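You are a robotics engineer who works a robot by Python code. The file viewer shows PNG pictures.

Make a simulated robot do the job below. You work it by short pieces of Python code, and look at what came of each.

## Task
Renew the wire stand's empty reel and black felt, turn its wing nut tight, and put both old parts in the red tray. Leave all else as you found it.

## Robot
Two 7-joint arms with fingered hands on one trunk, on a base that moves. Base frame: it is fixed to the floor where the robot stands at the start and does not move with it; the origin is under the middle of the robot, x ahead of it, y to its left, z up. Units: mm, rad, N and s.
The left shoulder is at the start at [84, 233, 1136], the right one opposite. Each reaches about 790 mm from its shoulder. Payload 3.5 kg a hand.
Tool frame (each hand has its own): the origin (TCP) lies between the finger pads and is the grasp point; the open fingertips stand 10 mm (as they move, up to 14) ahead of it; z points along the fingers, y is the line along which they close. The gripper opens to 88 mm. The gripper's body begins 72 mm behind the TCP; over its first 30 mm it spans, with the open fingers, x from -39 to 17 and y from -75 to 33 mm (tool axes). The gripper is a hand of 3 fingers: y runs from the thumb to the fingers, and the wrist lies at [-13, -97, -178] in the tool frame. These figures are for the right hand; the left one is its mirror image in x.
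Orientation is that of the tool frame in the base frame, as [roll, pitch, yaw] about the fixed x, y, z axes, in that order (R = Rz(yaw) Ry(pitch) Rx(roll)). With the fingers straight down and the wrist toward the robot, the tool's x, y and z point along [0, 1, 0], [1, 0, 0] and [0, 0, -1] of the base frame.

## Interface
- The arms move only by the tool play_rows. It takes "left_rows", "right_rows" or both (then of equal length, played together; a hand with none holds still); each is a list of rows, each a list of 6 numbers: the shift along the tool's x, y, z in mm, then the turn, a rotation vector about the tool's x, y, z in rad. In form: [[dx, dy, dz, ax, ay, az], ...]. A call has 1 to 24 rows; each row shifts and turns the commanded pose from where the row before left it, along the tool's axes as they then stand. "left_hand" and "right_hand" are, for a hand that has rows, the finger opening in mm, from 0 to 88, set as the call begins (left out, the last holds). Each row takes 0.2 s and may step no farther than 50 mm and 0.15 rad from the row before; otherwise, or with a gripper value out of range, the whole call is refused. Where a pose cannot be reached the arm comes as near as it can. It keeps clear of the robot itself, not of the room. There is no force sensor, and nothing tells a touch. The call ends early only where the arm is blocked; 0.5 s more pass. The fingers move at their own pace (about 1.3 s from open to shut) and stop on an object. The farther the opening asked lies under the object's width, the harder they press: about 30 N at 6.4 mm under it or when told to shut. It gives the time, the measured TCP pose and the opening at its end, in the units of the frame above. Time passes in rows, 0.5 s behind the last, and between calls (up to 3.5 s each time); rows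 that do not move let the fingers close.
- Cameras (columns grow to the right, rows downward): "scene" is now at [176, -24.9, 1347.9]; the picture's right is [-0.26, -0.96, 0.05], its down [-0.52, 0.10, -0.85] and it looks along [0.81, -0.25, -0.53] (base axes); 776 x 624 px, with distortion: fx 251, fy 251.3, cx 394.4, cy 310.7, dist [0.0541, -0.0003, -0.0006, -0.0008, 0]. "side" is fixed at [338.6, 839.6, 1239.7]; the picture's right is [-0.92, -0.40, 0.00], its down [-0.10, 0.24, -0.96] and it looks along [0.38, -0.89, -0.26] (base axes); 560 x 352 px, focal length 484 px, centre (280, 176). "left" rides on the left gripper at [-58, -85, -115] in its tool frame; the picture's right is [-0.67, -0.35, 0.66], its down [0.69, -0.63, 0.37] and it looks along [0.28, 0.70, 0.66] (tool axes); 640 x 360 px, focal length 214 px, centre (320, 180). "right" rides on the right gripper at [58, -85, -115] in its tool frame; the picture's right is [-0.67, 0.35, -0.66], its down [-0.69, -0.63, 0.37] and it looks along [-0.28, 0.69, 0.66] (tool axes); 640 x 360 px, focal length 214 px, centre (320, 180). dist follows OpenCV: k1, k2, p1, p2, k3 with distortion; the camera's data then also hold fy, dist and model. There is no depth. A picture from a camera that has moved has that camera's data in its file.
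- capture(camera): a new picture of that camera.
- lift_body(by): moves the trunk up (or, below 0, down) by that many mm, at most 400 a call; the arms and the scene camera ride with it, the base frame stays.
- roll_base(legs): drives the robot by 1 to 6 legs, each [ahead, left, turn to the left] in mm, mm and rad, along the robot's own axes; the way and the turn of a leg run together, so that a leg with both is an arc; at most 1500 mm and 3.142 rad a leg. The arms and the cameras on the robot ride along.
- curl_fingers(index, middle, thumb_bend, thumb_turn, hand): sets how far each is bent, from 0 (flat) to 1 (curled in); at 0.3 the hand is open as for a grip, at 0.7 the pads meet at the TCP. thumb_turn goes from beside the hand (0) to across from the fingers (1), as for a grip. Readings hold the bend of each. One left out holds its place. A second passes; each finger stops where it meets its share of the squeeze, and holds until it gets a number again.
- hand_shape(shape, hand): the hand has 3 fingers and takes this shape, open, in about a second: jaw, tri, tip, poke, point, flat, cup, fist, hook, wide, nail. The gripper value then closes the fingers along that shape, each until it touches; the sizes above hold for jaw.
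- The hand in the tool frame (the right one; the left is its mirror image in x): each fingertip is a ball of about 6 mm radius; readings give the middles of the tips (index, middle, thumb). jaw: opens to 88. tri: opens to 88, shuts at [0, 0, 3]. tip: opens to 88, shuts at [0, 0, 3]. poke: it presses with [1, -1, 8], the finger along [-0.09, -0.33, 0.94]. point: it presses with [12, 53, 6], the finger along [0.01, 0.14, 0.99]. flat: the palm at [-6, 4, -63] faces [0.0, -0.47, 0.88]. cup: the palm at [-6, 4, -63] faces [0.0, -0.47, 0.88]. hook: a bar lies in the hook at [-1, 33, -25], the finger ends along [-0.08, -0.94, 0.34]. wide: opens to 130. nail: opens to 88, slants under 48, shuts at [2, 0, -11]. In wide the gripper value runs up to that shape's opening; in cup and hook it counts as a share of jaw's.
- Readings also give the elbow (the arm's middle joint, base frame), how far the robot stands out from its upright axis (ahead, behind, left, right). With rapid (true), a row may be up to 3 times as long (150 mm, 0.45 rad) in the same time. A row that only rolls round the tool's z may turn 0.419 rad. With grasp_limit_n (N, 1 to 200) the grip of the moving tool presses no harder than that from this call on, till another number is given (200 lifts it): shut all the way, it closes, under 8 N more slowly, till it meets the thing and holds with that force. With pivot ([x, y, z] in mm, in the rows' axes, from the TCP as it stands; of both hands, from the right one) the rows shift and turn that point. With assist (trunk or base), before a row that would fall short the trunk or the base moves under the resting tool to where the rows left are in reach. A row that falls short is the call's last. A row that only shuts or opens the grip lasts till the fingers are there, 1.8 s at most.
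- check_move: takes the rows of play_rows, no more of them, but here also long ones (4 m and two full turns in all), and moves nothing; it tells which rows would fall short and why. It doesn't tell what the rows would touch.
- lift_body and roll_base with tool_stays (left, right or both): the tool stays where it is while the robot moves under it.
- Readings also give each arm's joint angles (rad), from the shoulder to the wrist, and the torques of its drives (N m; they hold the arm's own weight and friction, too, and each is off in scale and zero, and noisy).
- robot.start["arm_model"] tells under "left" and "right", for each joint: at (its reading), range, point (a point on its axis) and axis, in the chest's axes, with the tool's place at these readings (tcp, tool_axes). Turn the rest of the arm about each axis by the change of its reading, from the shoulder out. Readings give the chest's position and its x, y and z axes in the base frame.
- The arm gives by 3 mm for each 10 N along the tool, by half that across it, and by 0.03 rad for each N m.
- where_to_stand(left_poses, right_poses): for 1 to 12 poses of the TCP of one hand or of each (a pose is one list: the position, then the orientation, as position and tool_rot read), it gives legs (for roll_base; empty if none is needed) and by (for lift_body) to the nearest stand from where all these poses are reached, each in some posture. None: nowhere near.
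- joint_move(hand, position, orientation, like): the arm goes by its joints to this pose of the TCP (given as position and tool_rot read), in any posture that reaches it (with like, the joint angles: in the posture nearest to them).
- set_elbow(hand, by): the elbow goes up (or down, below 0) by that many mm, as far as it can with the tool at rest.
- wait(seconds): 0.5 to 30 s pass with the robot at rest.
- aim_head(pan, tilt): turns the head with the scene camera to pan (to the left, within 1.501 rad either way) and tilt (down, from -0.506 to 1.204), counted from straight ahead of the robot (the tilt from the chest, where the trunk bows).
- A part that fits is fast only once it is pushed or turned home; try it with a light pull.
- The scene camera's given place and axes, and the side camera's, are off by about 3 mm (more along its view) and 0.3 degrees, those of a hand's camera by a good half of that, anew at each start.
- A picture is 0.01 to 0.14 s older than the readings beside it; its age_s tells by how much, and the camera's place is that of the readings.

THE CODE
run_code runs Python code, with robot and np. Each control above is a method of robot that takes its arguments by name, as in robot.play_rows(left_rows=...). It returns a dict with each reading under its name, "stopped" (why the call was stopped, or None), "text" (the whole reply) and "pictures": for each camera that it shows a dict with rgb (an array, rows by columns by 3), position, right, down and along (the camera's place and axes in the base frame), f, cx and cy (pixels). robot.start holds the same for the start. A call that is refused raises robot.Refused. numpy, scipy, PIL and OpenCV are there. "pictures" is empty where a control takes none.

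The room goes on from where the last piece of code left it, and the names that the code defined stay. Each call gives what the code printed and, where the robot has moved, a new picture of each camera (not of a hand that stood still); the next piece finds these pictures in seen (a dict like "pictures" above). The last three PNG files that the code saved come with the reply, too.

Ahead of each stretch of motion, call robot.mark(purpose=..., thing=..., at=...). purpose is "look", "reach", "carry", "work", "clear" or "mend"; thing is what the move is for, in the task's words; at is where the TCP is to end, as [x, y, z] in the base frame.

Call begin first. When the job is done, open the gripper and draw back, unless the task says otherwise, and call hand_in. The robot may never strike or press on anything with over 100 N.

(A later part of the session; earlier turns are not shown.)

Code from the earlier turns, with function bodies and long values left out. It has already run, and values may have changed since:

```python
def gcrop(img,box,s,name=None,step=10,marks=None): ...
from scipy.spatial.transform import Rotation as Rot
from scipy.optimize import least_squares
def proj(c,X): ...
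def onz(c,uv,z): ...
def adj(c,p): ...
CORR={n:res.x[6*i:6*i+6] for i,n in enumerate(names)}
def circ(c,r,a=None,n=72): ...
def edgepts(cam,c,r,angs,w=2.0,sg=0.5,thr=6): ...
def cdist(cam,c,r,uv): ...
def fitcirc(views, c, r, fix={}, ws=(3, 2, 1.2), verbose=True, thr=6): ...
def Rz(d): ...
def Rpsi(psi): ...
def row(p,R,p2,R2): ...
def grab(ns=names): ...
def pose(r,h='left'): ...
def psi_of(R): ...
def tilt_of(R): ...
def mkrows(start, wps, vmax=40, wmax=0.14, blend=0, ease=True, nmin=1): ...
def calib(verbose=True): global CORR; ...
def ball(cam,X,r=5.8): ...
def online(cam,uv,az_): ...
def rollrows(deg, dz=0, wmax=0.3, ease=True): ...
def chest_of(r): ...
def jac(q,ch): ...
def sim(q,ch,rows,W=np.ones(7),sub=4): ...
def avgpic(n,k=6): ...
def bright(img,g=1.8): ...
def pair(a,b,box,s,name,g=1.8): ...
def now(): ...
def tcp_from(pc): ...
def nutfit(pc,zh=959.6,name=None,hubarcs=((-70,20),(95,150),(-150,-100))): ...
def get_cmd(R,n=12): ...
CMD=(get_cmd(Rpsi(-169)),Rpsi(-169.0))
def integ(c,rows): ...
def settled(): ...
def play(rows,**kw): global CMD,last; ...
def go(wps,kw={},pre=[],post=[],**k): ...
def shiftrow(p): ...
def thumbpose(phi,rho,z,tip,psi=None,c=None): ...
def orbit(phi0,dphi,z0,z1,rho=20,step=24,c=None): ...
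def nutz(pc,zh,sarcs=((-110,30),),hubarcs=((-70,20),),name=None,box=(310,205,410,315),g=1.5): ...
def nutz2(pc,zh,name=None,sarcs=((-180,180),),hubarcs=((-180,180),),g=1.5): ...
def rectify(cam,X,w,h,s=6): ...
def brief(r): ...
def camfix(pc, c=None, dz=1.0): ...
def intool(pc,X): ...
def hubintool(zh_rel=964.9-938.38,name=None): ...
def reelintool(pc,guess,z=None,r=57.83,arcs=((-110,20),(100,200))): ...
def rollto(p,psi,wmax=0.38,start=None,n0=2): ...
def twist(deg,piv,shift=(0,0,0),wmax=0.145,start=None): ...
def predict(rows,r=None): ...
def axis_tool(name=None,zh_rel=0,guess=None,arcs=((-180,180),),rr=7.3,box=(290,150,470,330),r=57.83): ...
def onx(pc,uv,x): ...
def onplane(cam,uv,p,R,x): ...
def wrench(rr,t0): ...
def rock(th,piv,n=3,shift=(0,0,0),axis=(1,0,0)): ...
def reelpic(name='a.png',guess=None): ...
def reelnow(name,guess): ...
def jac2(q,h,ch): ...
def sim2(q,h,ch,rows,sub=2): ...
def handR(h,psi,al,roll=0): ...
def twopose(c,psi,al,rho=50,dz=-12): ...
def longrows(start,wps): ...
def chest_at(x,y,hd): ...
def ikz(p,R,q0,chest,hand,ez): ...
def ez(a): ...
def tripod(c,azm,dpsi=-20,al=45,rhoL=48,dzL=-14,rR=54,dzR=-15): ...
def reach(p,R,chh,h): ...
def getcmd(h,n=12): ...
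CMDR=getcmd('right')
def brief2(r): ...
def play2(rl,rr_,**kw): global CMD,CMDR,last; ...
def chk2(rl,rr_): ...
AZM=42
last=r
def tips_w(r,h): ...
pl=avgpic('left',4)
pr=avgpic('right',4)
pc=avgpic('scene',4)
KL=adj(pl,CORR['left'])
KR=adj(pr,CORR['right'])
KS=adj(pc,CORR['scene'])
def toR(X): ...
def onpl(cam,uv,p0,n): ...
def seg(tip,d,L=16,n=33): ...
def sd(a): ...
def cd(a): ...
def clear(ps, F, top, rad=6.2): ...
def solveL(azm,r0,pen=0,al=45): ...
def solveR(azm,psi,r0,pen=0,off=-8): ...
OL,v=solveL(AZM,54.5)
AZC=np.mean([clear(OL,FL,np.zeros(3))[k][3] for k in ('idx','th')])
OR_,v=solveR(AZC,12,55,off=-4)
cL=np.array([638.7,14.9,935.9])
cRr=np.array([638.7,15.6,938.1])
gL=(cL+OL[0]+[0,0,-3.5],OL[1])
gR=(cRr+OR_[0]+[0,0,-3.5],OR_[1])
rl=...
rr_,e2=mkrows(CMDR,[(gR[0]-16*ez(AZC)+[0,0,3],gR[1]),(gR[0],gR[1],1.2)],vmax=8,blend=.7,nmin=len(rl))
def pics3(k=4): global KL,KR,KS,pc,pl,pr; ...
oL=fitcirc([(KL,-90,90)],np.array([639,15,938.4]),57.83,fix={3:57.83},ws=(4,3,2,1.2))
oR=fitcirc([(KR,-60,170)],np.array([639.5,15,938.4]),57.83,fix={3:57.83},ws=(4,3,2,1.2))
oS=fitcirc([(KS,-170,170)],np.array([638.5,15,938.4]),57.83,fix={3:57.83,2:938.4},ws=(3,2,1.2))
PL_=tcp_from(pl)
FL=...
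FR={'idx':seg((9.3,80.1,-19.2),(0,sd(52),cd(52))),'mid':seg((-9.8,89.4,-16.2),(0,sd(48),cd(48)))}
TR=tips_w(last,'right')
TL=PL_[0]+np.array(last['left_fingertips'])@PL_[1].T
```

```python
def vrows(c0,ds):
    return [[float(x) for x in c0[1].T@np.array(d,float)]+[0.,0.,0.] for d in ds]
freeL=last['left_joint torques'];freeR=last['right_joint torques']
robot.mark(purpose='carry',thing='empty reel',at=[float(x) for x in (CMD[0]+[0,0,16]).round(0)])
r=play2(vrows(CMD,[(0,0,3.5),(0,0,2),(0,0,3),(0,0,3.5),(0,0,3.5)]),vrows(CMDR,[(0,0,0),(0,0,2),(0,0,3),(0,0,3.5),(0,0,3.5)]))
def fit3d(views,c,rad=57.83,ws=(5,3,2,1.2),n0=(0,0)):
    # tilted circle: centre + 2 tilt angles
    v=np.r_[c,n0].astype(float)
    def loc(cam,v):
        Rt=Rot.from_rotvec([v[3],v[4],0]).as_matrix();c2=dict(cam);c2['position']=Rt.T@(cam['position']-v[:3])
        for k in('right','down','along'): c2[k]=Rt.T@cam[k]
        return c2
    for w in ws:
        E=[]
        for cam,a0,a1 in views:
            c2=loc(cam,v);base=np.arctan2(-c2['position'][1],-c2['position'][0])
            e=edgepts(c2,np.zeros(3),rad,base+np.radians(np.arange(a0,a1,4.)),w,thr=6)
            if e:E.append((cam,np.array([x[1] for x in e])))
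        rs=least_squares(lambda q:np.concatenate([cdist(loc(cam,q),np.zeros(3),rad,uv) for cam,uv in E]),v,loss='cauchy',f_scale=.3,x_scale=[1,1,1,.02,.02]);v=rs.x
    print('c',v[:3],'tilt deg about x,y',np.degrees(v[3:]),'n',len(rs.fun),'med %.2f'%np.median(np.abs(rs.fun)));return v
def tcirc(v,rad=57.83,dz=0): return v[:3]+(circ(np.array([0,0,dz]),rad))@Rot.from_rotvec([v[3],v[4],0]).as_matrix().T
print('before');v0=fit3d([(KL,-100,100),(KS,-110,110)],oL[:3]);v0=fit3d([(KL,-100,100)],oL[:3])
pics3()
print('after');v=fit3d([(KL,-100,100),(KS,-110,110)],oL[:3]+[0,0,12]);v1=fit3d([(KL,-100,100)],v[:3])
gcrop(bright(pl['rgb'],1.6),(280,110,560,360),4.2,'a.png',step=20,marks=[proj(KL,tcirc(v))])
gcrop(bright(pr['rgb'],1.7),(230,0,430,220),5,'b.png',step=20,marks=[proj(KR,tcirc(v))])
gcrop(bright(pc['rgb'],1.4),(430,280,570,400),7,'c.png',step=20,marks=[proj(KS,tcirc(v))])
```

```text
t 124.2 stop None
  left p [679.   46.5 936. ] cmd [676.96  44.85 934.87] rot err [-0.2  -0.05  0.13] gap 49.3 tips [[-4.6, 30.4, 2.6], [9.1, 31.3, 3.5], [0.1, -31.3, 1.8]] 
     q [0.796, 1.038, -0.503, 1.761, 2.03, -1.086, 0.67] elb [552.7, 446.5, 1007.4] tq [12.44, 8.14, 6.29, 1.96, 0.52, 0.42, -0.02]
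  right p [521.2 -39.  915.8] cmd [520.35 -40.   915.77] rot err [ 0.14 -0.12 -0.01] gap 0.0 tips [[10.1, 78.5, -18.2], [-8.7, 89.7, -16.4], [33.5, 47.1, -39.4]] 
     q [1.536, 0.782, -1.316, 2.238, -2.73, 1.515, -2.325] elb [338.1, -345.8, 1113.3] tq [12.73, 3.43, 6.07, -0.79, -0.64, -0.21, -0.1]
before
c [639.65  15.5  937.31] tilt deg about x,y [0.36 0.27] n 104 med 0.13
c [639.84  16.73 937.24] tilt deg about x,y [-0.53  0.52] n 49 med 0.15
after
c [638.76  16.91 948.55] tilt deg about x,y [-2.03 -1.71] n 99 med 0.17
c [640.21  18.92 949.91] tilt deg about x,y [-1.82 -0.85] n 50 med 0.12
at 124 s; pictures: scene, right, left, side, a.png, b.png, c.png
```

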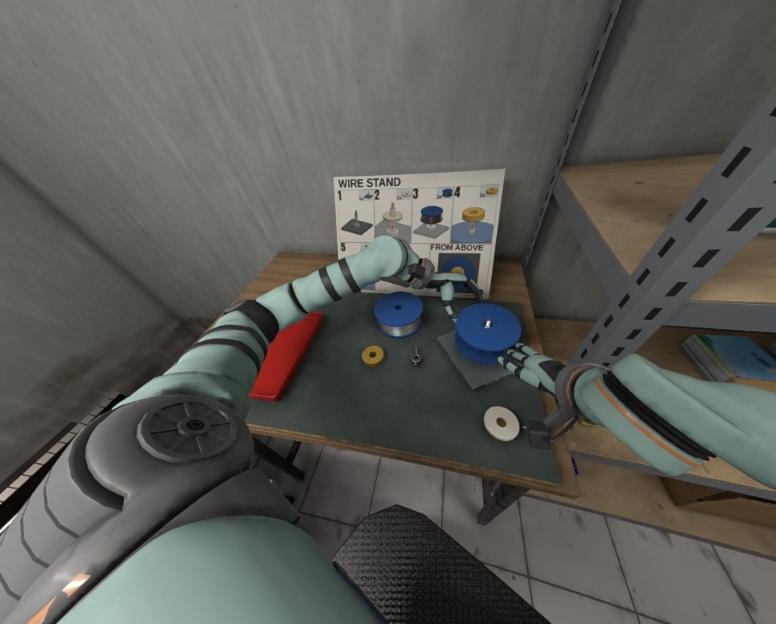

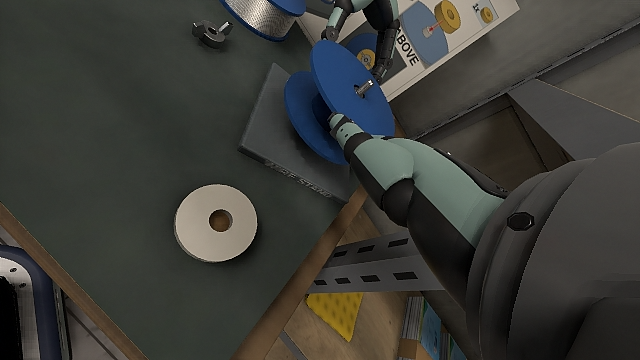

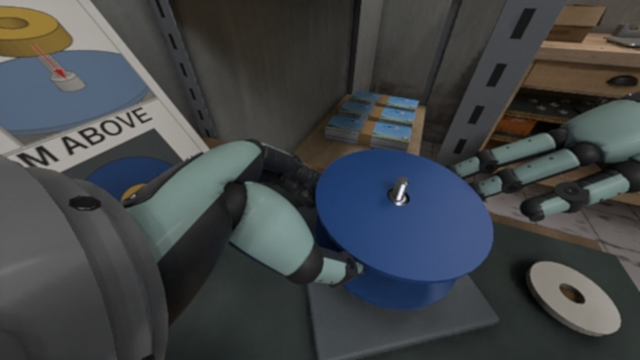

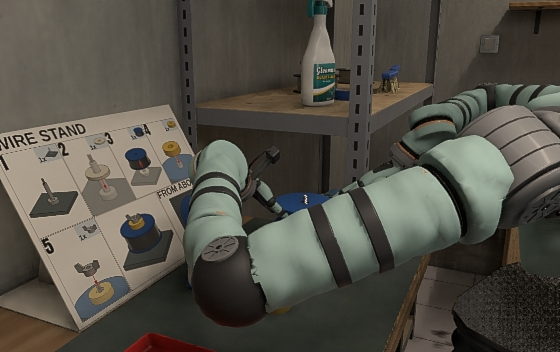

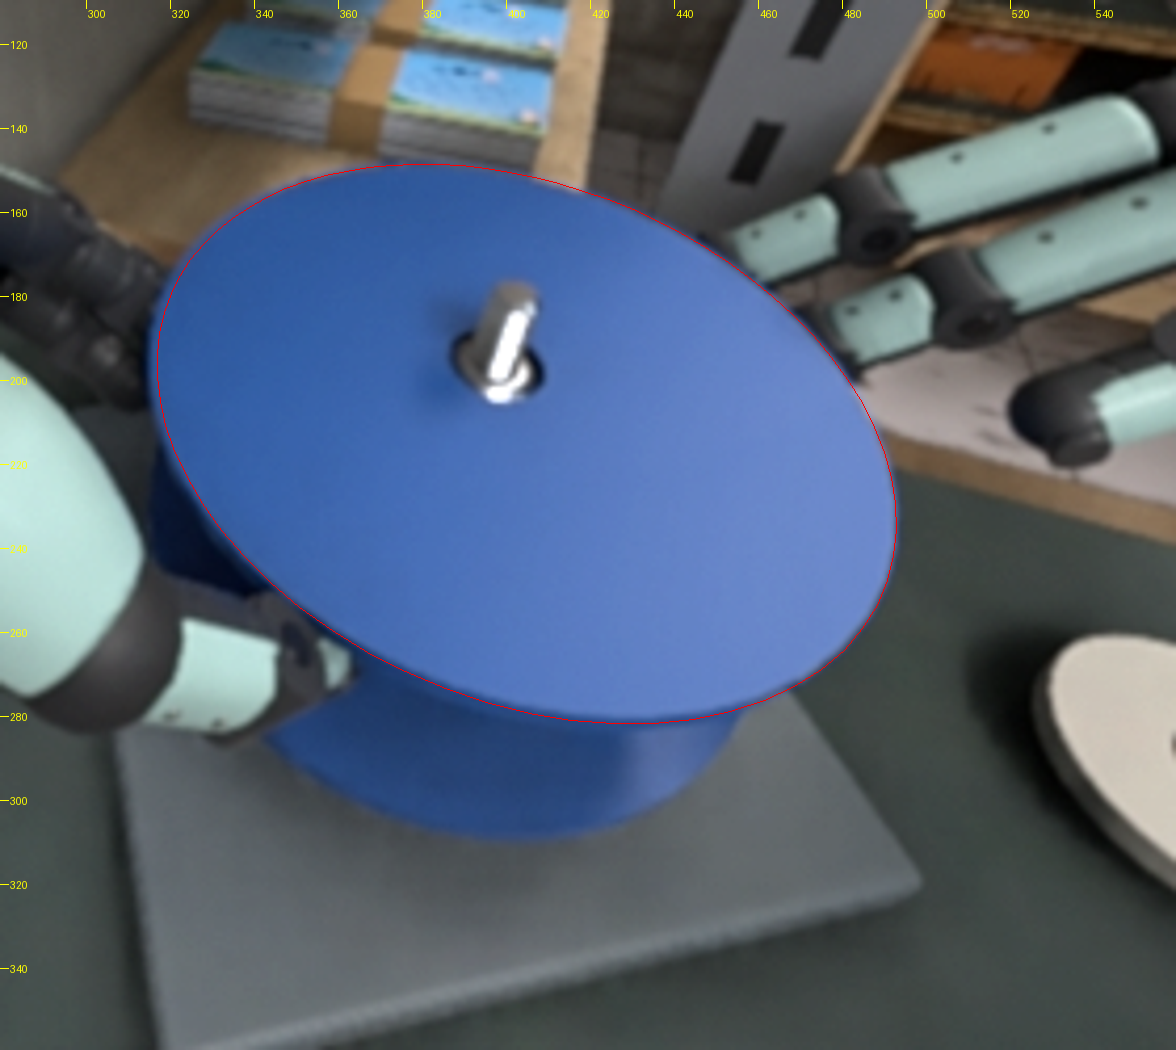

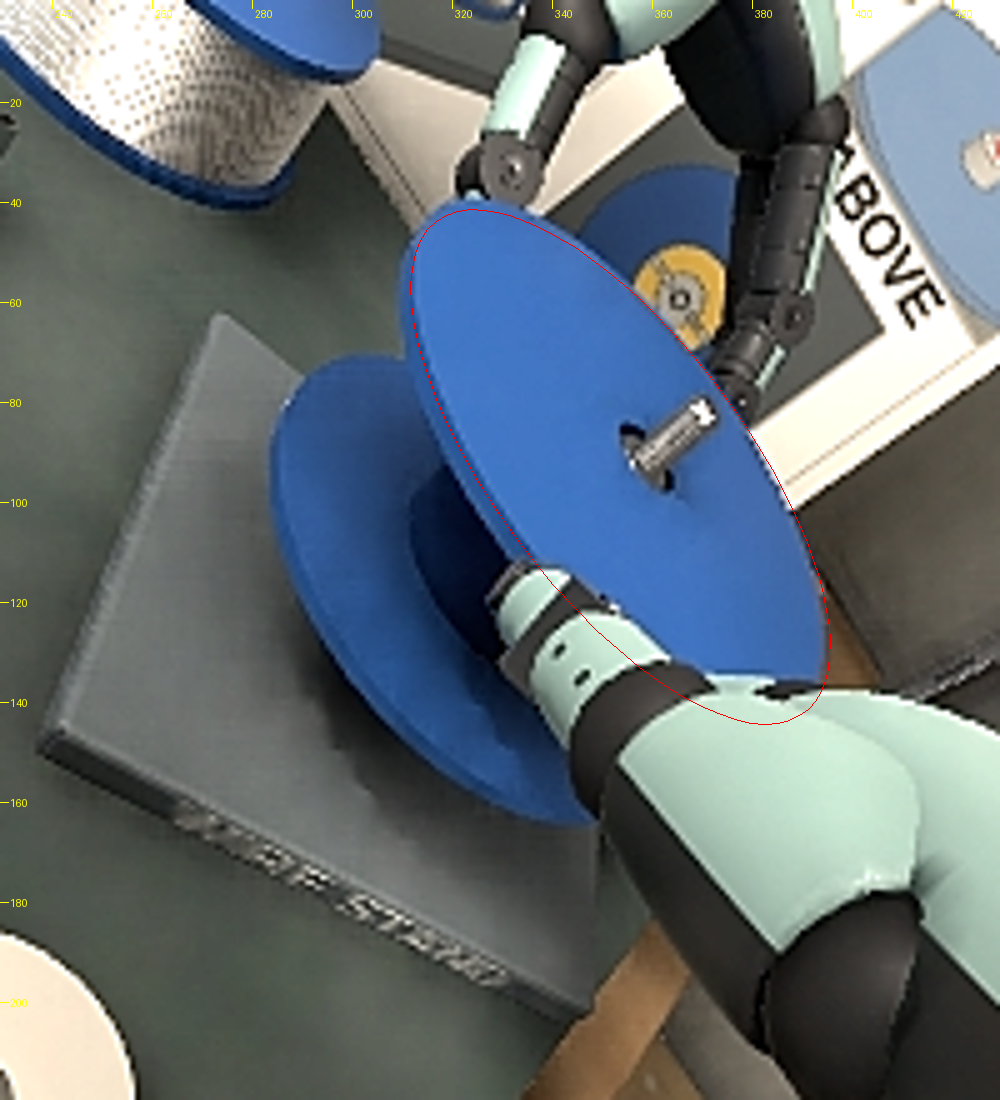

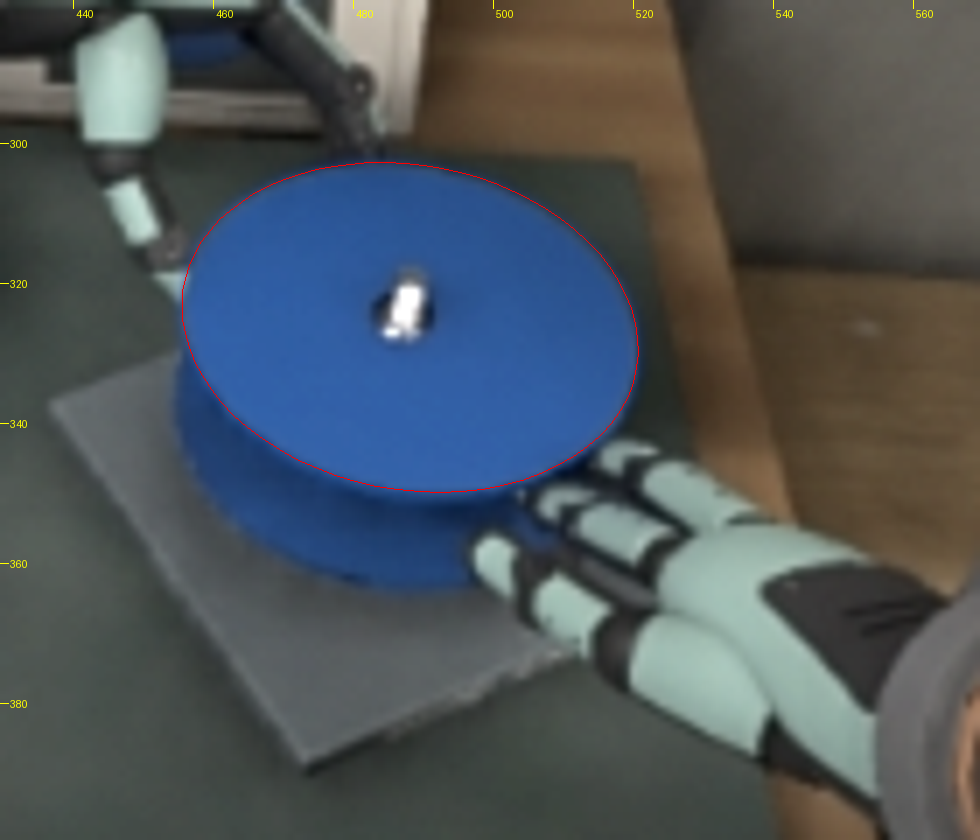

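```python
def poses2rows(c0,ps):
    rows=[];cur=c0
    for p_ in ps: rows.append([float(x) for x in row(cur[0],cur[1],p_[0],p_[1])]);cur=p_
    return rows
dzs=np.cumsum([3,5,6,7,7,7,7,7,7,7,7,6,3]);print(dzs[-1])
RLn=Rot.from_rotvec(ez(AZC)*np.radians(1.5)).as_matrix()@CMD[1]
rl=poses2rows(CMD,[(CMD[0]+[0,0,d],RLn) for d in dzs]);rr_=poses2rows(CMDR,[(CMDR[0]+[0,0,d],CMDR[1]) for d in dzs])
chk2(rl,rr_)
robot.mark(purpose='carry',thing='empty reel',at=[float(x) for x in (CMD[0]+[0,0,dzs[-1]]).round(0)])
r=play2(rl,rr_)
pics3()
v=fit3d([(KL,-100,100),(KS,-110,110)],v[:3]+[0,0,dzs[-1]]);v1=fit3d([(KL,-100,100)],v[:3])
gcrop(bright(pl['rgb'],1.6),(280,110,560,360),4.2,'a.png',step=20,marks=[proj(KL,tcirc(v))])
gcrop(bright(pr['rgb'],1.7),(170,0,430,260),4,'b.png',step=20,marks=[proj(KR,tcirc(v))])
gcrop(bright(pc['rgb'],1.4),(420,240,580,400),6,'c.png',step=20,marks=[proj(KS,tcirc(v))])
```

```text
79
13 rows every row is in reach
left fingertips at the last pose, as now bent (base frame): [[694.0, 19.0, 1016.0], [702.0, 26.0, 1006.0], [656.0, 69.0, 1014.0]]
right fingertips at the last pose, as now bent (base frame): [[596.0, -15.0, 1013.0], [609.0, -31.0, 1011.0], [559.0, 3.0, 1035.0]]
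left elbow z [1013. 1016. 1019. 1023. 1027. 1030. 1034. 1038. 1042. 1046. 1050. 1053. 1055.] end [ 570.  444. 1055.] [ 0.96  1.13 -0.5   1.79  2.15 -1.2   0.84] marg [1.97 1.44 2.05 0.73 0.71 1.67 2.16]
right elbow z [1116. 1119. 1123. 1128. 1133. 1137. 1142. 1146. 1150. 1155. 1159. 1163. 1165.] end [ 335. -345. 1165.] [ 1.68  0.83 -1.18  2.24 -2.51  1.59 -2.4 ] marg [1.28 1.19 1.25 0.26 0.14 1.27 0.6 ]
t 127.3 stop None
  left p [ 678.9   46.3 1015.2] cmd [ 676.96   44.85 1013.87] rot err [-0.38 -0.32 -0.02] gap 46.5 tips [[-5.8, 29.2, 3.4], [9.1, 31.3, 3.5], [-0.4, -30.3, 2.2]] 
     q [0.963, 1.131, -0.501, 1.785, 2.15, -1.19, 0.836] elb [566.9, 446.2, 1057.0] tq [12.8, 7.86, 6.57, 0.62, 0.32, 0.49, 0.0]
  right p [520.7 -39.5 995.2] cmd [520.35 -40.   994.77] rot err [ 0.06 -0.02  0.04] gap 0.0 tips [[10.1, 78.5, -18.2], [-10.7, 89.1, -15.5], [33.5, 47.1, -39.4]] 
     q [1.686, 0.833, -1.182, 2.238, -2.508, 1.592, -2.405] elb [334.0, -344.5, 1163.8] tq [11.99, 3.92, 5.51, -1.33, -0.43, -0.14, -0.11]
c [ 639.85   15.35 1028.54] tilt deg about x,y [-2.46  0.95] n 104 med 0.16
c [ 639.64   14.44 1028.62] tilt deg about x,y [-1.81  0.65] n 50 med 0.18
at 127 s; pictures: scene, right, left, side, a.png, b.png, c.png
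```

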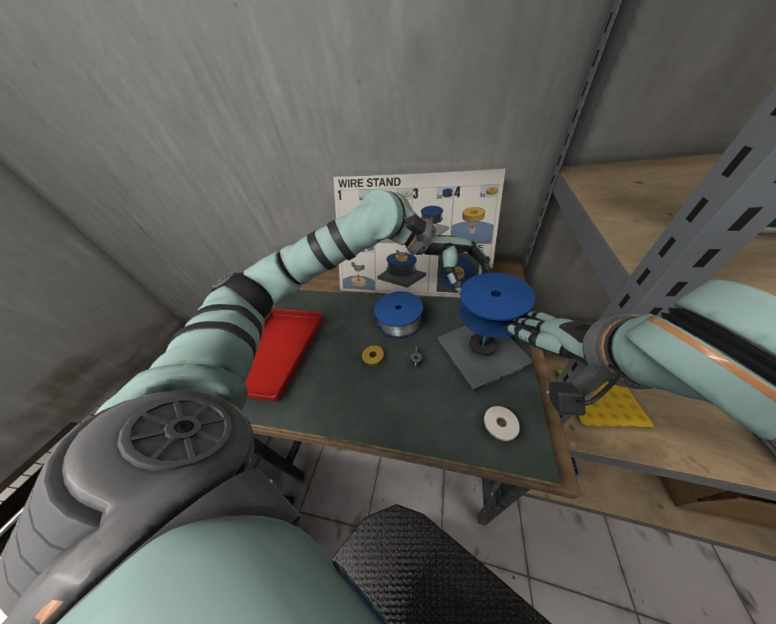

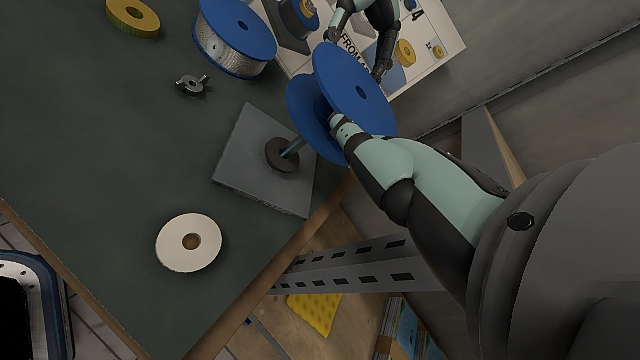

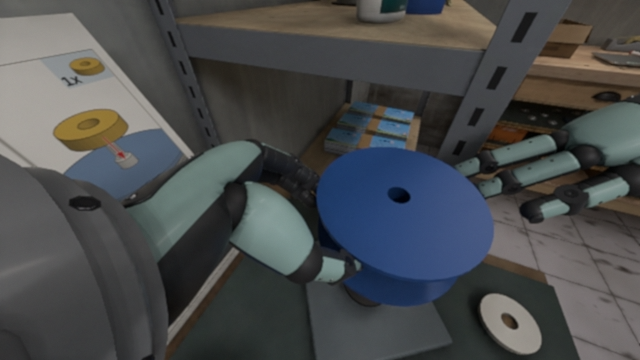

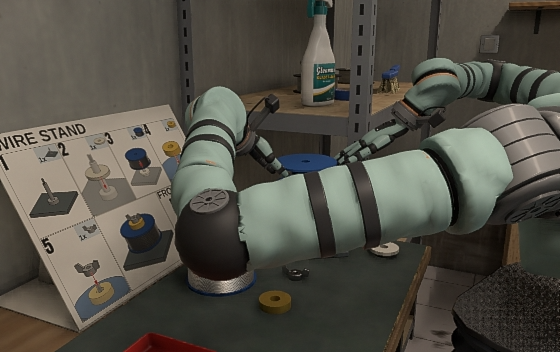

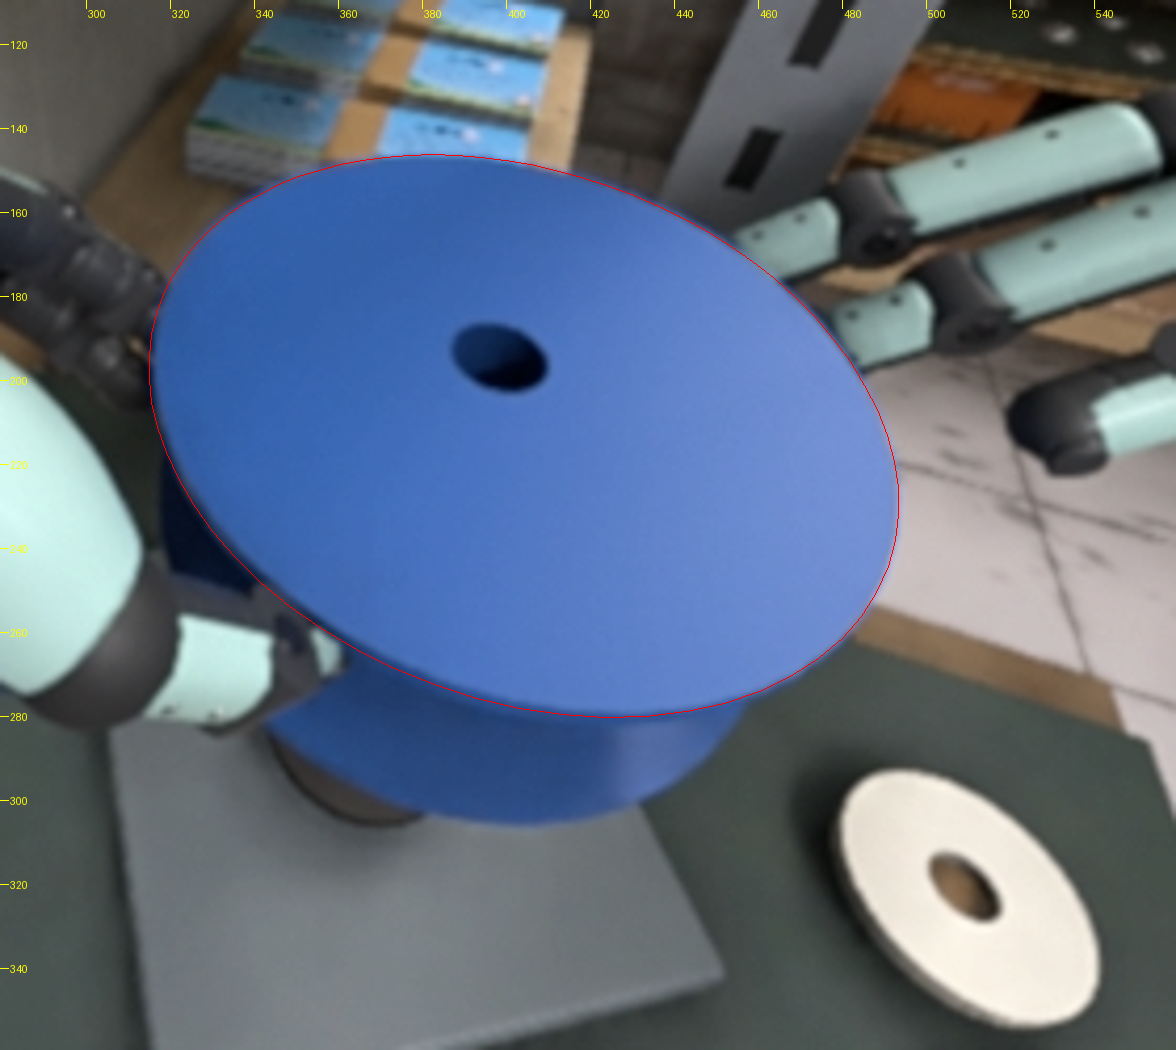

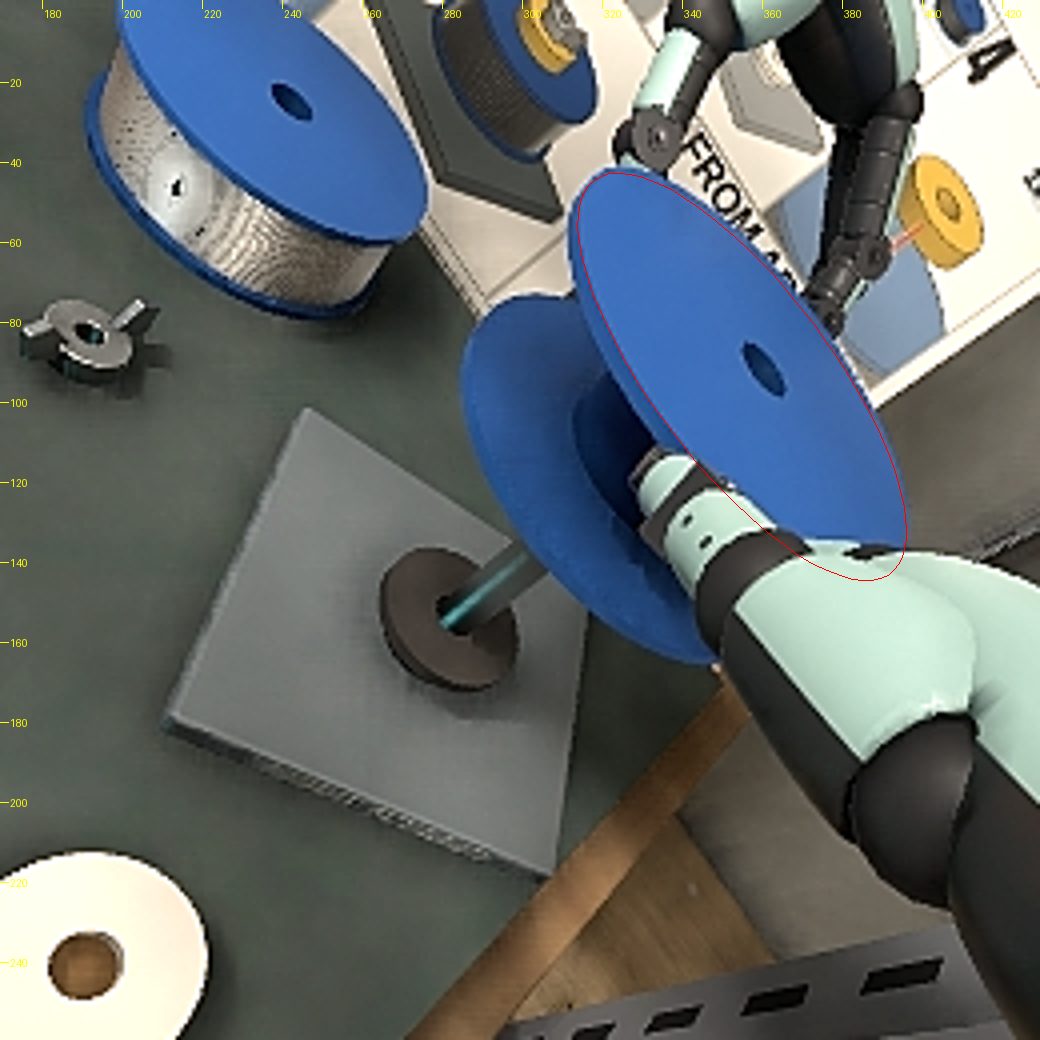

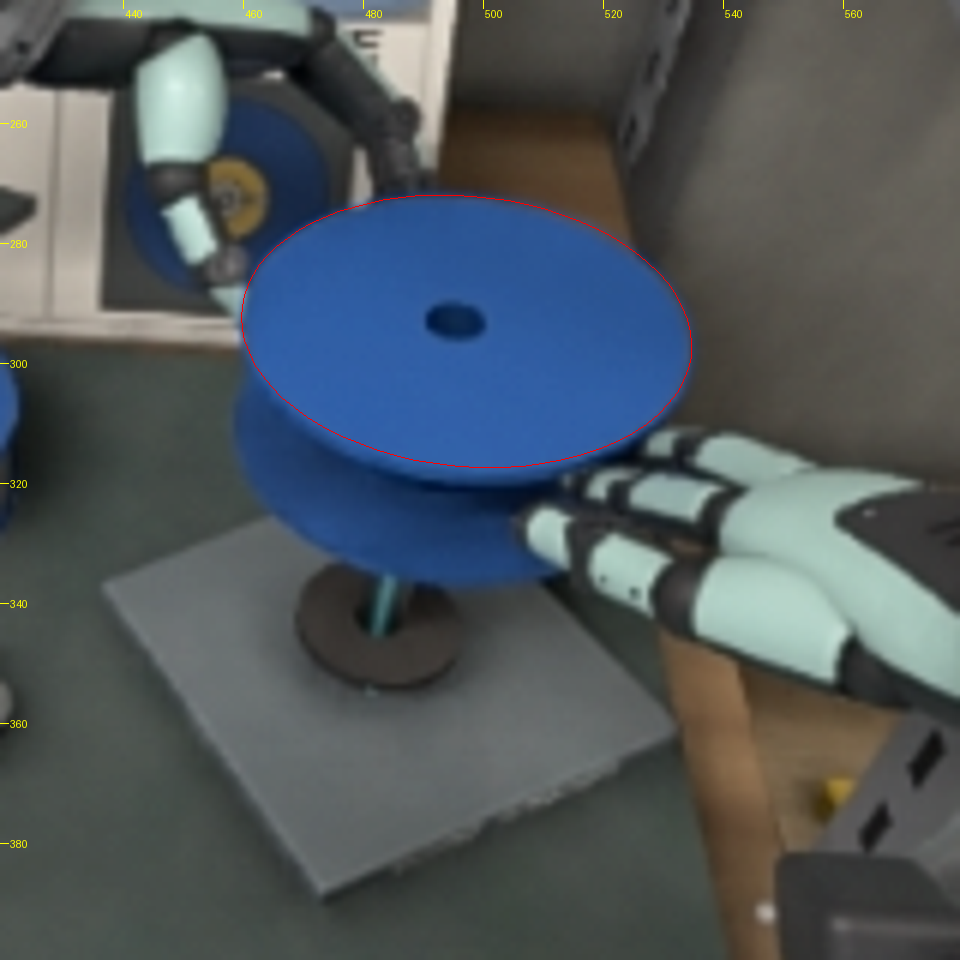

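```python
of=fitcirc([(KR,-100,100),(KS,60,300)],np.array([639,15.5,892.5]),27.2,ws=(3,2,1.2))
of2=fitcirc([(KR,30,330),(KS,70,290)],np.array([639,15.5,892.5]),27.2,ws=(3,2,1.2))
fr=fitcirc([(KR,-100,100),(KS,-100,100)],np.array([712.7,205.8,908.2]),57.83,fix={3:57.83},ws=(3,2,1.2))
REL=dict(L=(CMD[0]-v[:3],CMD[1].copy()),R=(CMDR[0]-v[:3],CMDR[1].copy()));VT=v.copy();print(REL['L'][0],REL['R'][0])
uL=CMD[1].T@(v[:3]-CMD[0])
C0L,C0R=CMD,CMDR
robot.mark(purpose='carry',thing='empty reel',at=[675.,258.,1014.])
r=robot.roll_base(legs=[[-40,105,0.185]]);last=r;print(r['robot x, y, heading'],r['stopped'])
CMD=getcmd('left');CMDR=getcmd('right');brief2(r)
print('rel before',C0L[1].T@(C0R[0]-C0L[0]),'after',CMD[1].T@(CMDR[0]-CMD[0]),'turn',psi_of(CMDR[1])-psi_of(C0R[1]))
pics3()
v=fit3d([(KL,-100,100),(KS,-110,110)],CMD[0]+CMD[1]@uL)
gcrop(bright(pl['rgb'],1.6),(0,0,640,360),2,'a.png',step=40,marks=[proj(KL,tcirc(v))])
```

```text
[631.85  16.87 897.47  28.66] n 79 med 0.32
[634.23  16.54 895.75  27.83] n 104 med 0.48
[710.72 205.   910.81  57.83] n 77 med 0.09
[ 37.11  29.49 -14.68] [-119.5   -55.35  -33.77]
[143.1, 169.2, -0.328] stopped in leg 1: the robot was blocked (the scanner: something stands in the base's way); the commanded pose is now the measured one
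t 131.6 stop stopped in leg 1: the robot was blocked (the scanner: something stands in the base's way); the commanded pose is now the measured one
  left p [ 684.6  147.9 1015.4] cmd [ 682.58  146.54 1016.07] rot err [0.11 0.06 0.08] gap 47.6 tips [[-3.0, 29.7, 3.3], [9.1, 31.3, 3.5], [1.2, -30.3, 1.7]] 
     q [0.962, 1.131, -0.501, 1.785, 2.152, -1.189, 0.834] elb [536.7, 533.5, 1054.9] tq [12.75, 7.94, 6.65, 0.6, 0.41, 0.43, 0.01]
  right p [533.5  46.5 994.8] cmd [533.43  46.62 994.81] rot err [-0.02  0.03 -0.06] gap 0.0 tips [[10.1, 78.5, -18.2], [-9.1, 88.6, -17.2], [33.5, 47.1, -39.4]] 
     q [1.686, 0.833, -1.182, 2.236, -2.506, 1.592, -2.405] elb [376.7, -273.4, 1165.2] tq [11.81, 3.79, 5.56, -1.16, -0.53, -0.2, -0.09]
rel before [-108.62  -41.37  136.31] after [-108.36  -40.97  138.79] turn 5.145549099045535
c [ 646.03  114.14 1028.99] tilt deg about x,y [-2.85 -0.91] n 99 med 0.15
at 132 s; pictures: scene, right, left, side, a.png
```

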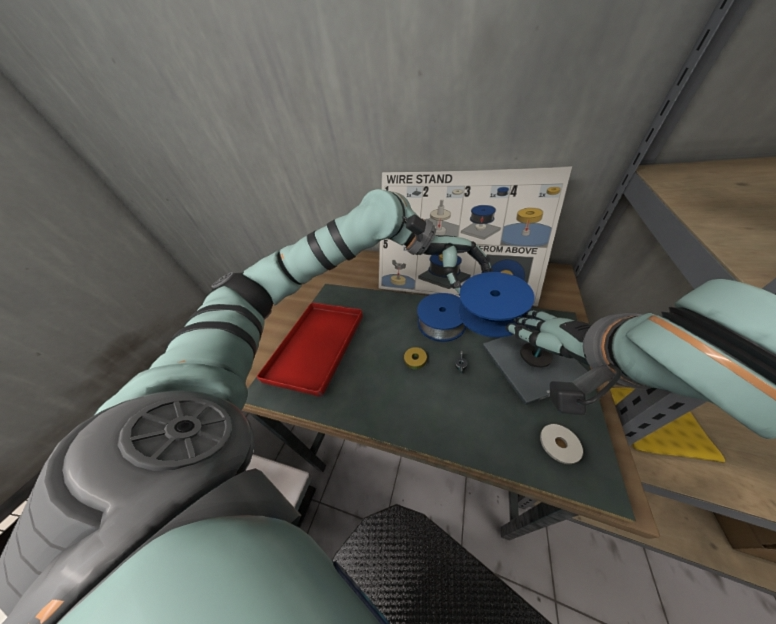

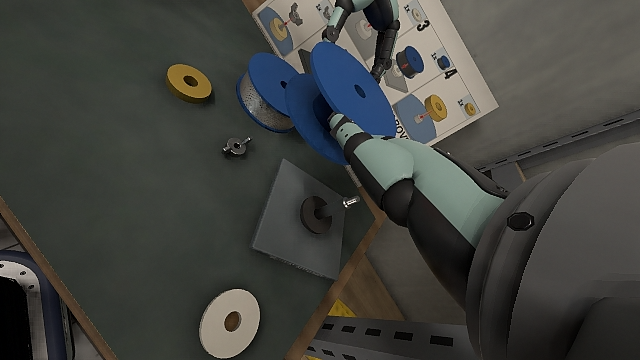

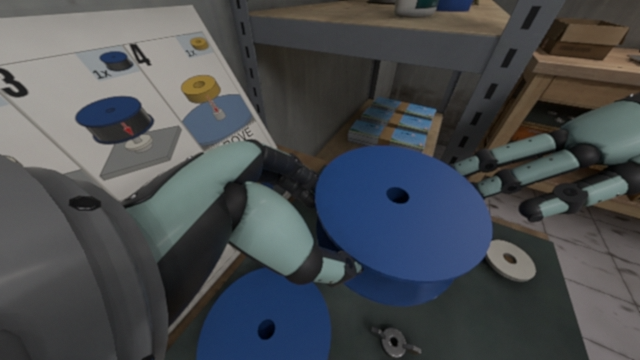

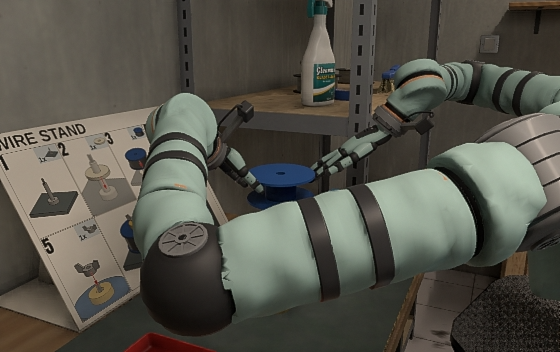

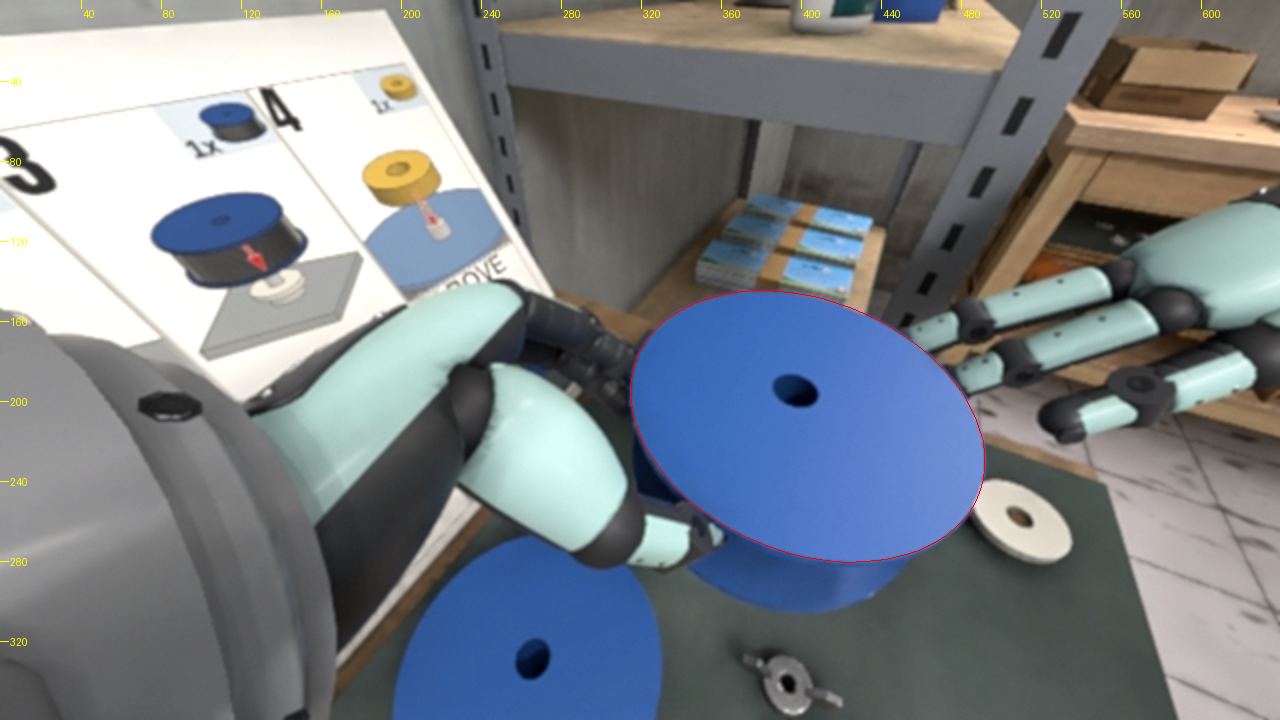

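```python
gcrop(bright(pc['rgb'],1.8),(0,380,420,624),3,'a.png',step=20)
print('box corners if z=100/200/300:',[[onz(KS,uv,z_).round() for z_ in (100,250,400)] for uv in ((311,474),(300,508),(250,455))])
VT=v.copy();UL=(CMD[0]-VT[:3],CMD[1].copy());UR=(CMDR[0]-VT[:3],CMDR[1].copy())
def objrows(wps,start=None,extraR=None,**k):
    # wps: (top-centre position, yaw change in deg[,slow]); both hands ride on the reel
    s=(VT[:3].copy(),np.eye(3)) if start is None else start
    rows,_=mkrows(s,[(np.array(w[0],float),Rz(w[1]))+tuple(w[2:]) for w in wps],**k)
    ps=[integ(s,rows[:i+1]) for i in range(len(rows))]
    return poses2rows(CMD,[(p+R@UL[0],R@UL[1]) for p,R in ps]),poses2rows(CMDR,[(p+R@UR[0],R@UR[1]) for p,R in ps])
for x_ in (560,590,625):
  for yaw in (15,25,35):
    rl,rr_=objrows([((x_,482,1000),yaw),((x_,482,916),yaw)],vmax=36,wmax=.06,blend=1)
    print(x_,yaw,len(rl),robot.check_move(left_rows=rl,right_rows=rr_)['text'].split('\n')[0][:330])
```

```text
box corners if z=100/200/300: [[array([441., 701., 100.]), array([424., 636., 250.]), array([407., 570., 400.])], [array([331., 688., 100.]), array([328., 624., 250.]), array([324., 560., 400.])], [array([ 445., 1015.,  100.]), array([427., 912., 250.]), array([410., 808., 400.])]]
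560 15 14 right hand would fall short: row 10, 11 (row 10: the arm would meet the robot's body; short by 11.0 mm and 0.0 rad; no clear posture reaches the last pose from here; it does with the base 0.0 mm ahead and 100.0 to the left; it does with the tool turned by [0.227, 0.14, 0.0] rad about the base axes; with assist the robot looks fo
560 25 14 every row is in reach
560 35 14 every row is in reach
590 15 14 right hand would fall short: row 10, 11 (row 10: the arm would meet the robot's body; short by 9.0 mm and 0.0 rad; no clear posture reaches the last pose from here; it does with the base 0.0 mm ahead and 100.0 to the left; it does with the tool turned by [0.227, 0.14, 0.0] rad about the base axes; with assist the robot looks for
590 25 14 every row is in reach
590 35 14 every row is in reach
625 15 14 right hand would fall short: row 10, 11 (row 10: the arm would meet the robot's body; short by 9.0 mm and 0.0 rad; no clear posture reaches the last pose from here; it does with the base 71.0 mm ahead and 71.0 to the left; it does with the tool turned by [0.227, 0.14, 0.0] rad about the base axes; with assist the robot looks for
625 25 14 right hand would fall short: row 12 (row 12: the arm would meet the robot's body; short by 27.0 mm and 0.0 rad; no clear posture reaches the last pose from here; it does with the base 71.0 mm ahead and 71.0 to the left; it does with the tool turned by [0.192, 0.175, 0.0] rad about the base axes; with assist the robot looks for a
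625 35 14 every row is in reach
at 132 s; pictures: scene, side, a.png
```

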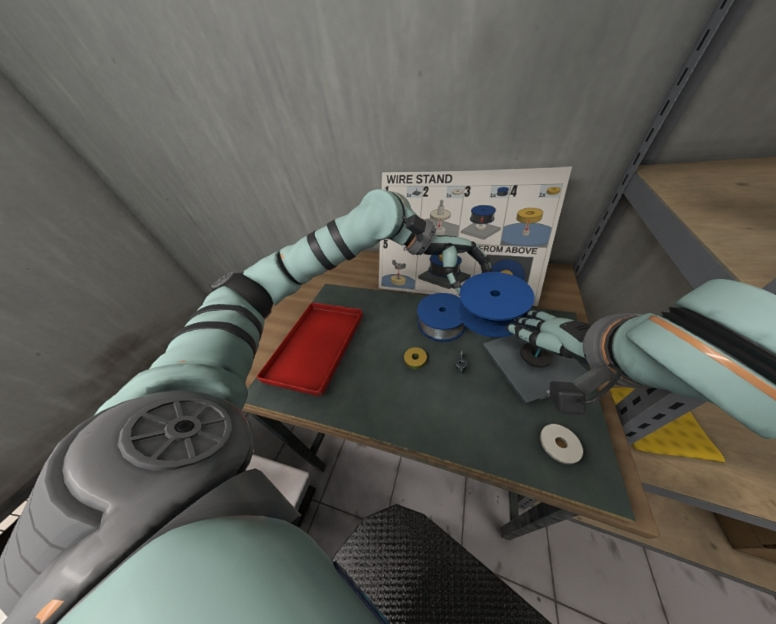

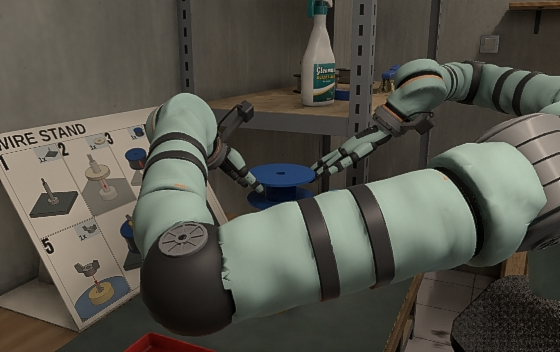

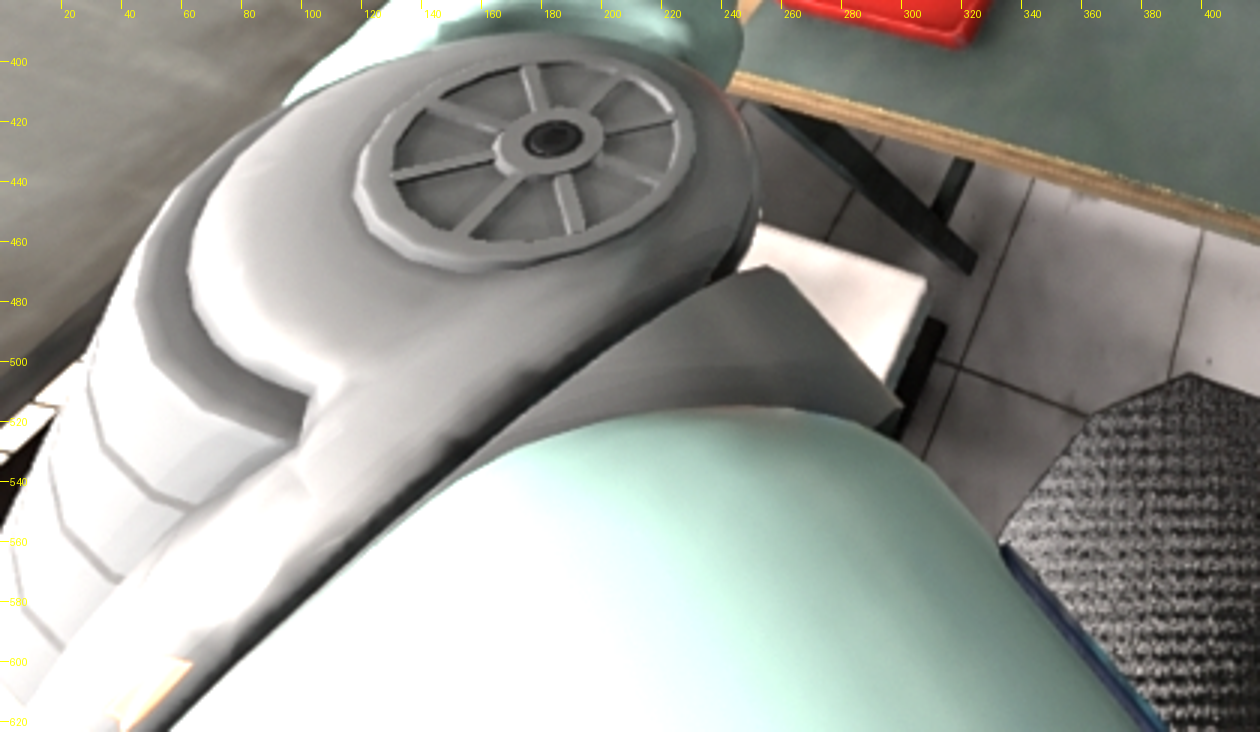

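```python
rl,rr_=objrows([((612,400,1010),24),((585,482,975),33),((585,482,935),33,1.5)],vmax=30,wmax=.05,blend=1.2)
chk2(rl,rr_)
o=sim2(last['left_joint angles'],'left',chest_of(last),rl,sub=1);EL=np.array([x[1][3] for x in o]);print(EL[::3].round())
o=sim2(last['right_joint angles'],'right',chest_of(last),rr_,sub=1);print(np.array([x[1][3] for x in o])[::3].round())
rim=np.array([[476,409,887],[704,409,887],[704,552,887],[476,552,887],[476,409,887.]])
gcrop(bright(pc['rgb'],1.4),(240,280,400,410),7,'a.png',step=20,marks=[proj(KS,rim),proj(KS,circ((585,482,868),58))])
gcrop(bright(pc['rgb'],1.6),(0,100,400,624),2,'b.png',step=40,marks=[proj(KS,e) for e in EL])
```

```text
16 rows every row is in reach
left fingertips at the last pose, as now bent (base frame): [[627.0, 519.0, 922.0], [629.0, 528.0, 913.0], [567.0, 534.0, 920.0]]
right fingertips at the last pose, as now bent (base frame): [[570.0, 431.0, 919.0], [591.0, 426.0, 918.0], [531.0, 422.0, 941.0]]
left elbow z [1057. 1063. 1073. 1085. 1098. 1107. 1103. 1092. 1081. 1072. 1062. 1053. 1044. 1036. 1026. 1020.] end [ 240.  666. 1020.] [-0.58  1.02  0.79  1.84  2.4  -1.29  0.35] marg [0.54 1.03 1.7  0.54 0.4  1.57 2.17]
right elbow z [1164. 1163. 1161. 1160. 1158. 1156. 1154. 1152. 1149. 1145. 1139. 1131. 1122. 1112. 1101. 1095.] end [ 439.   -2. 1095.] [ 1.75 -0.15 -1.32  1.39 -2.49  1.23 -2.67] marg [1.13 0.26 1.24 0.29 0.33 1.27 0.3 ]
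[[ 531.  549. 1057.]
 [ 460.  622. 1085.]
 [ 382.  663. 1103.]
 [ 314.  677. 1072.]
 [ 251.  674. 1044.]
 [ 240.  666. 1020.]]
[[ 384. -264. 1164.]
 [ 420. -205. 1160.]
 [ 443. -141. 1154.]
 [ 450.  -74. 1145.]
 [ 444.  -16. 1122.]
 [ 439.   -2. 1095.]]
at 132 s; pictures: scene, side, a.png, b.png
```

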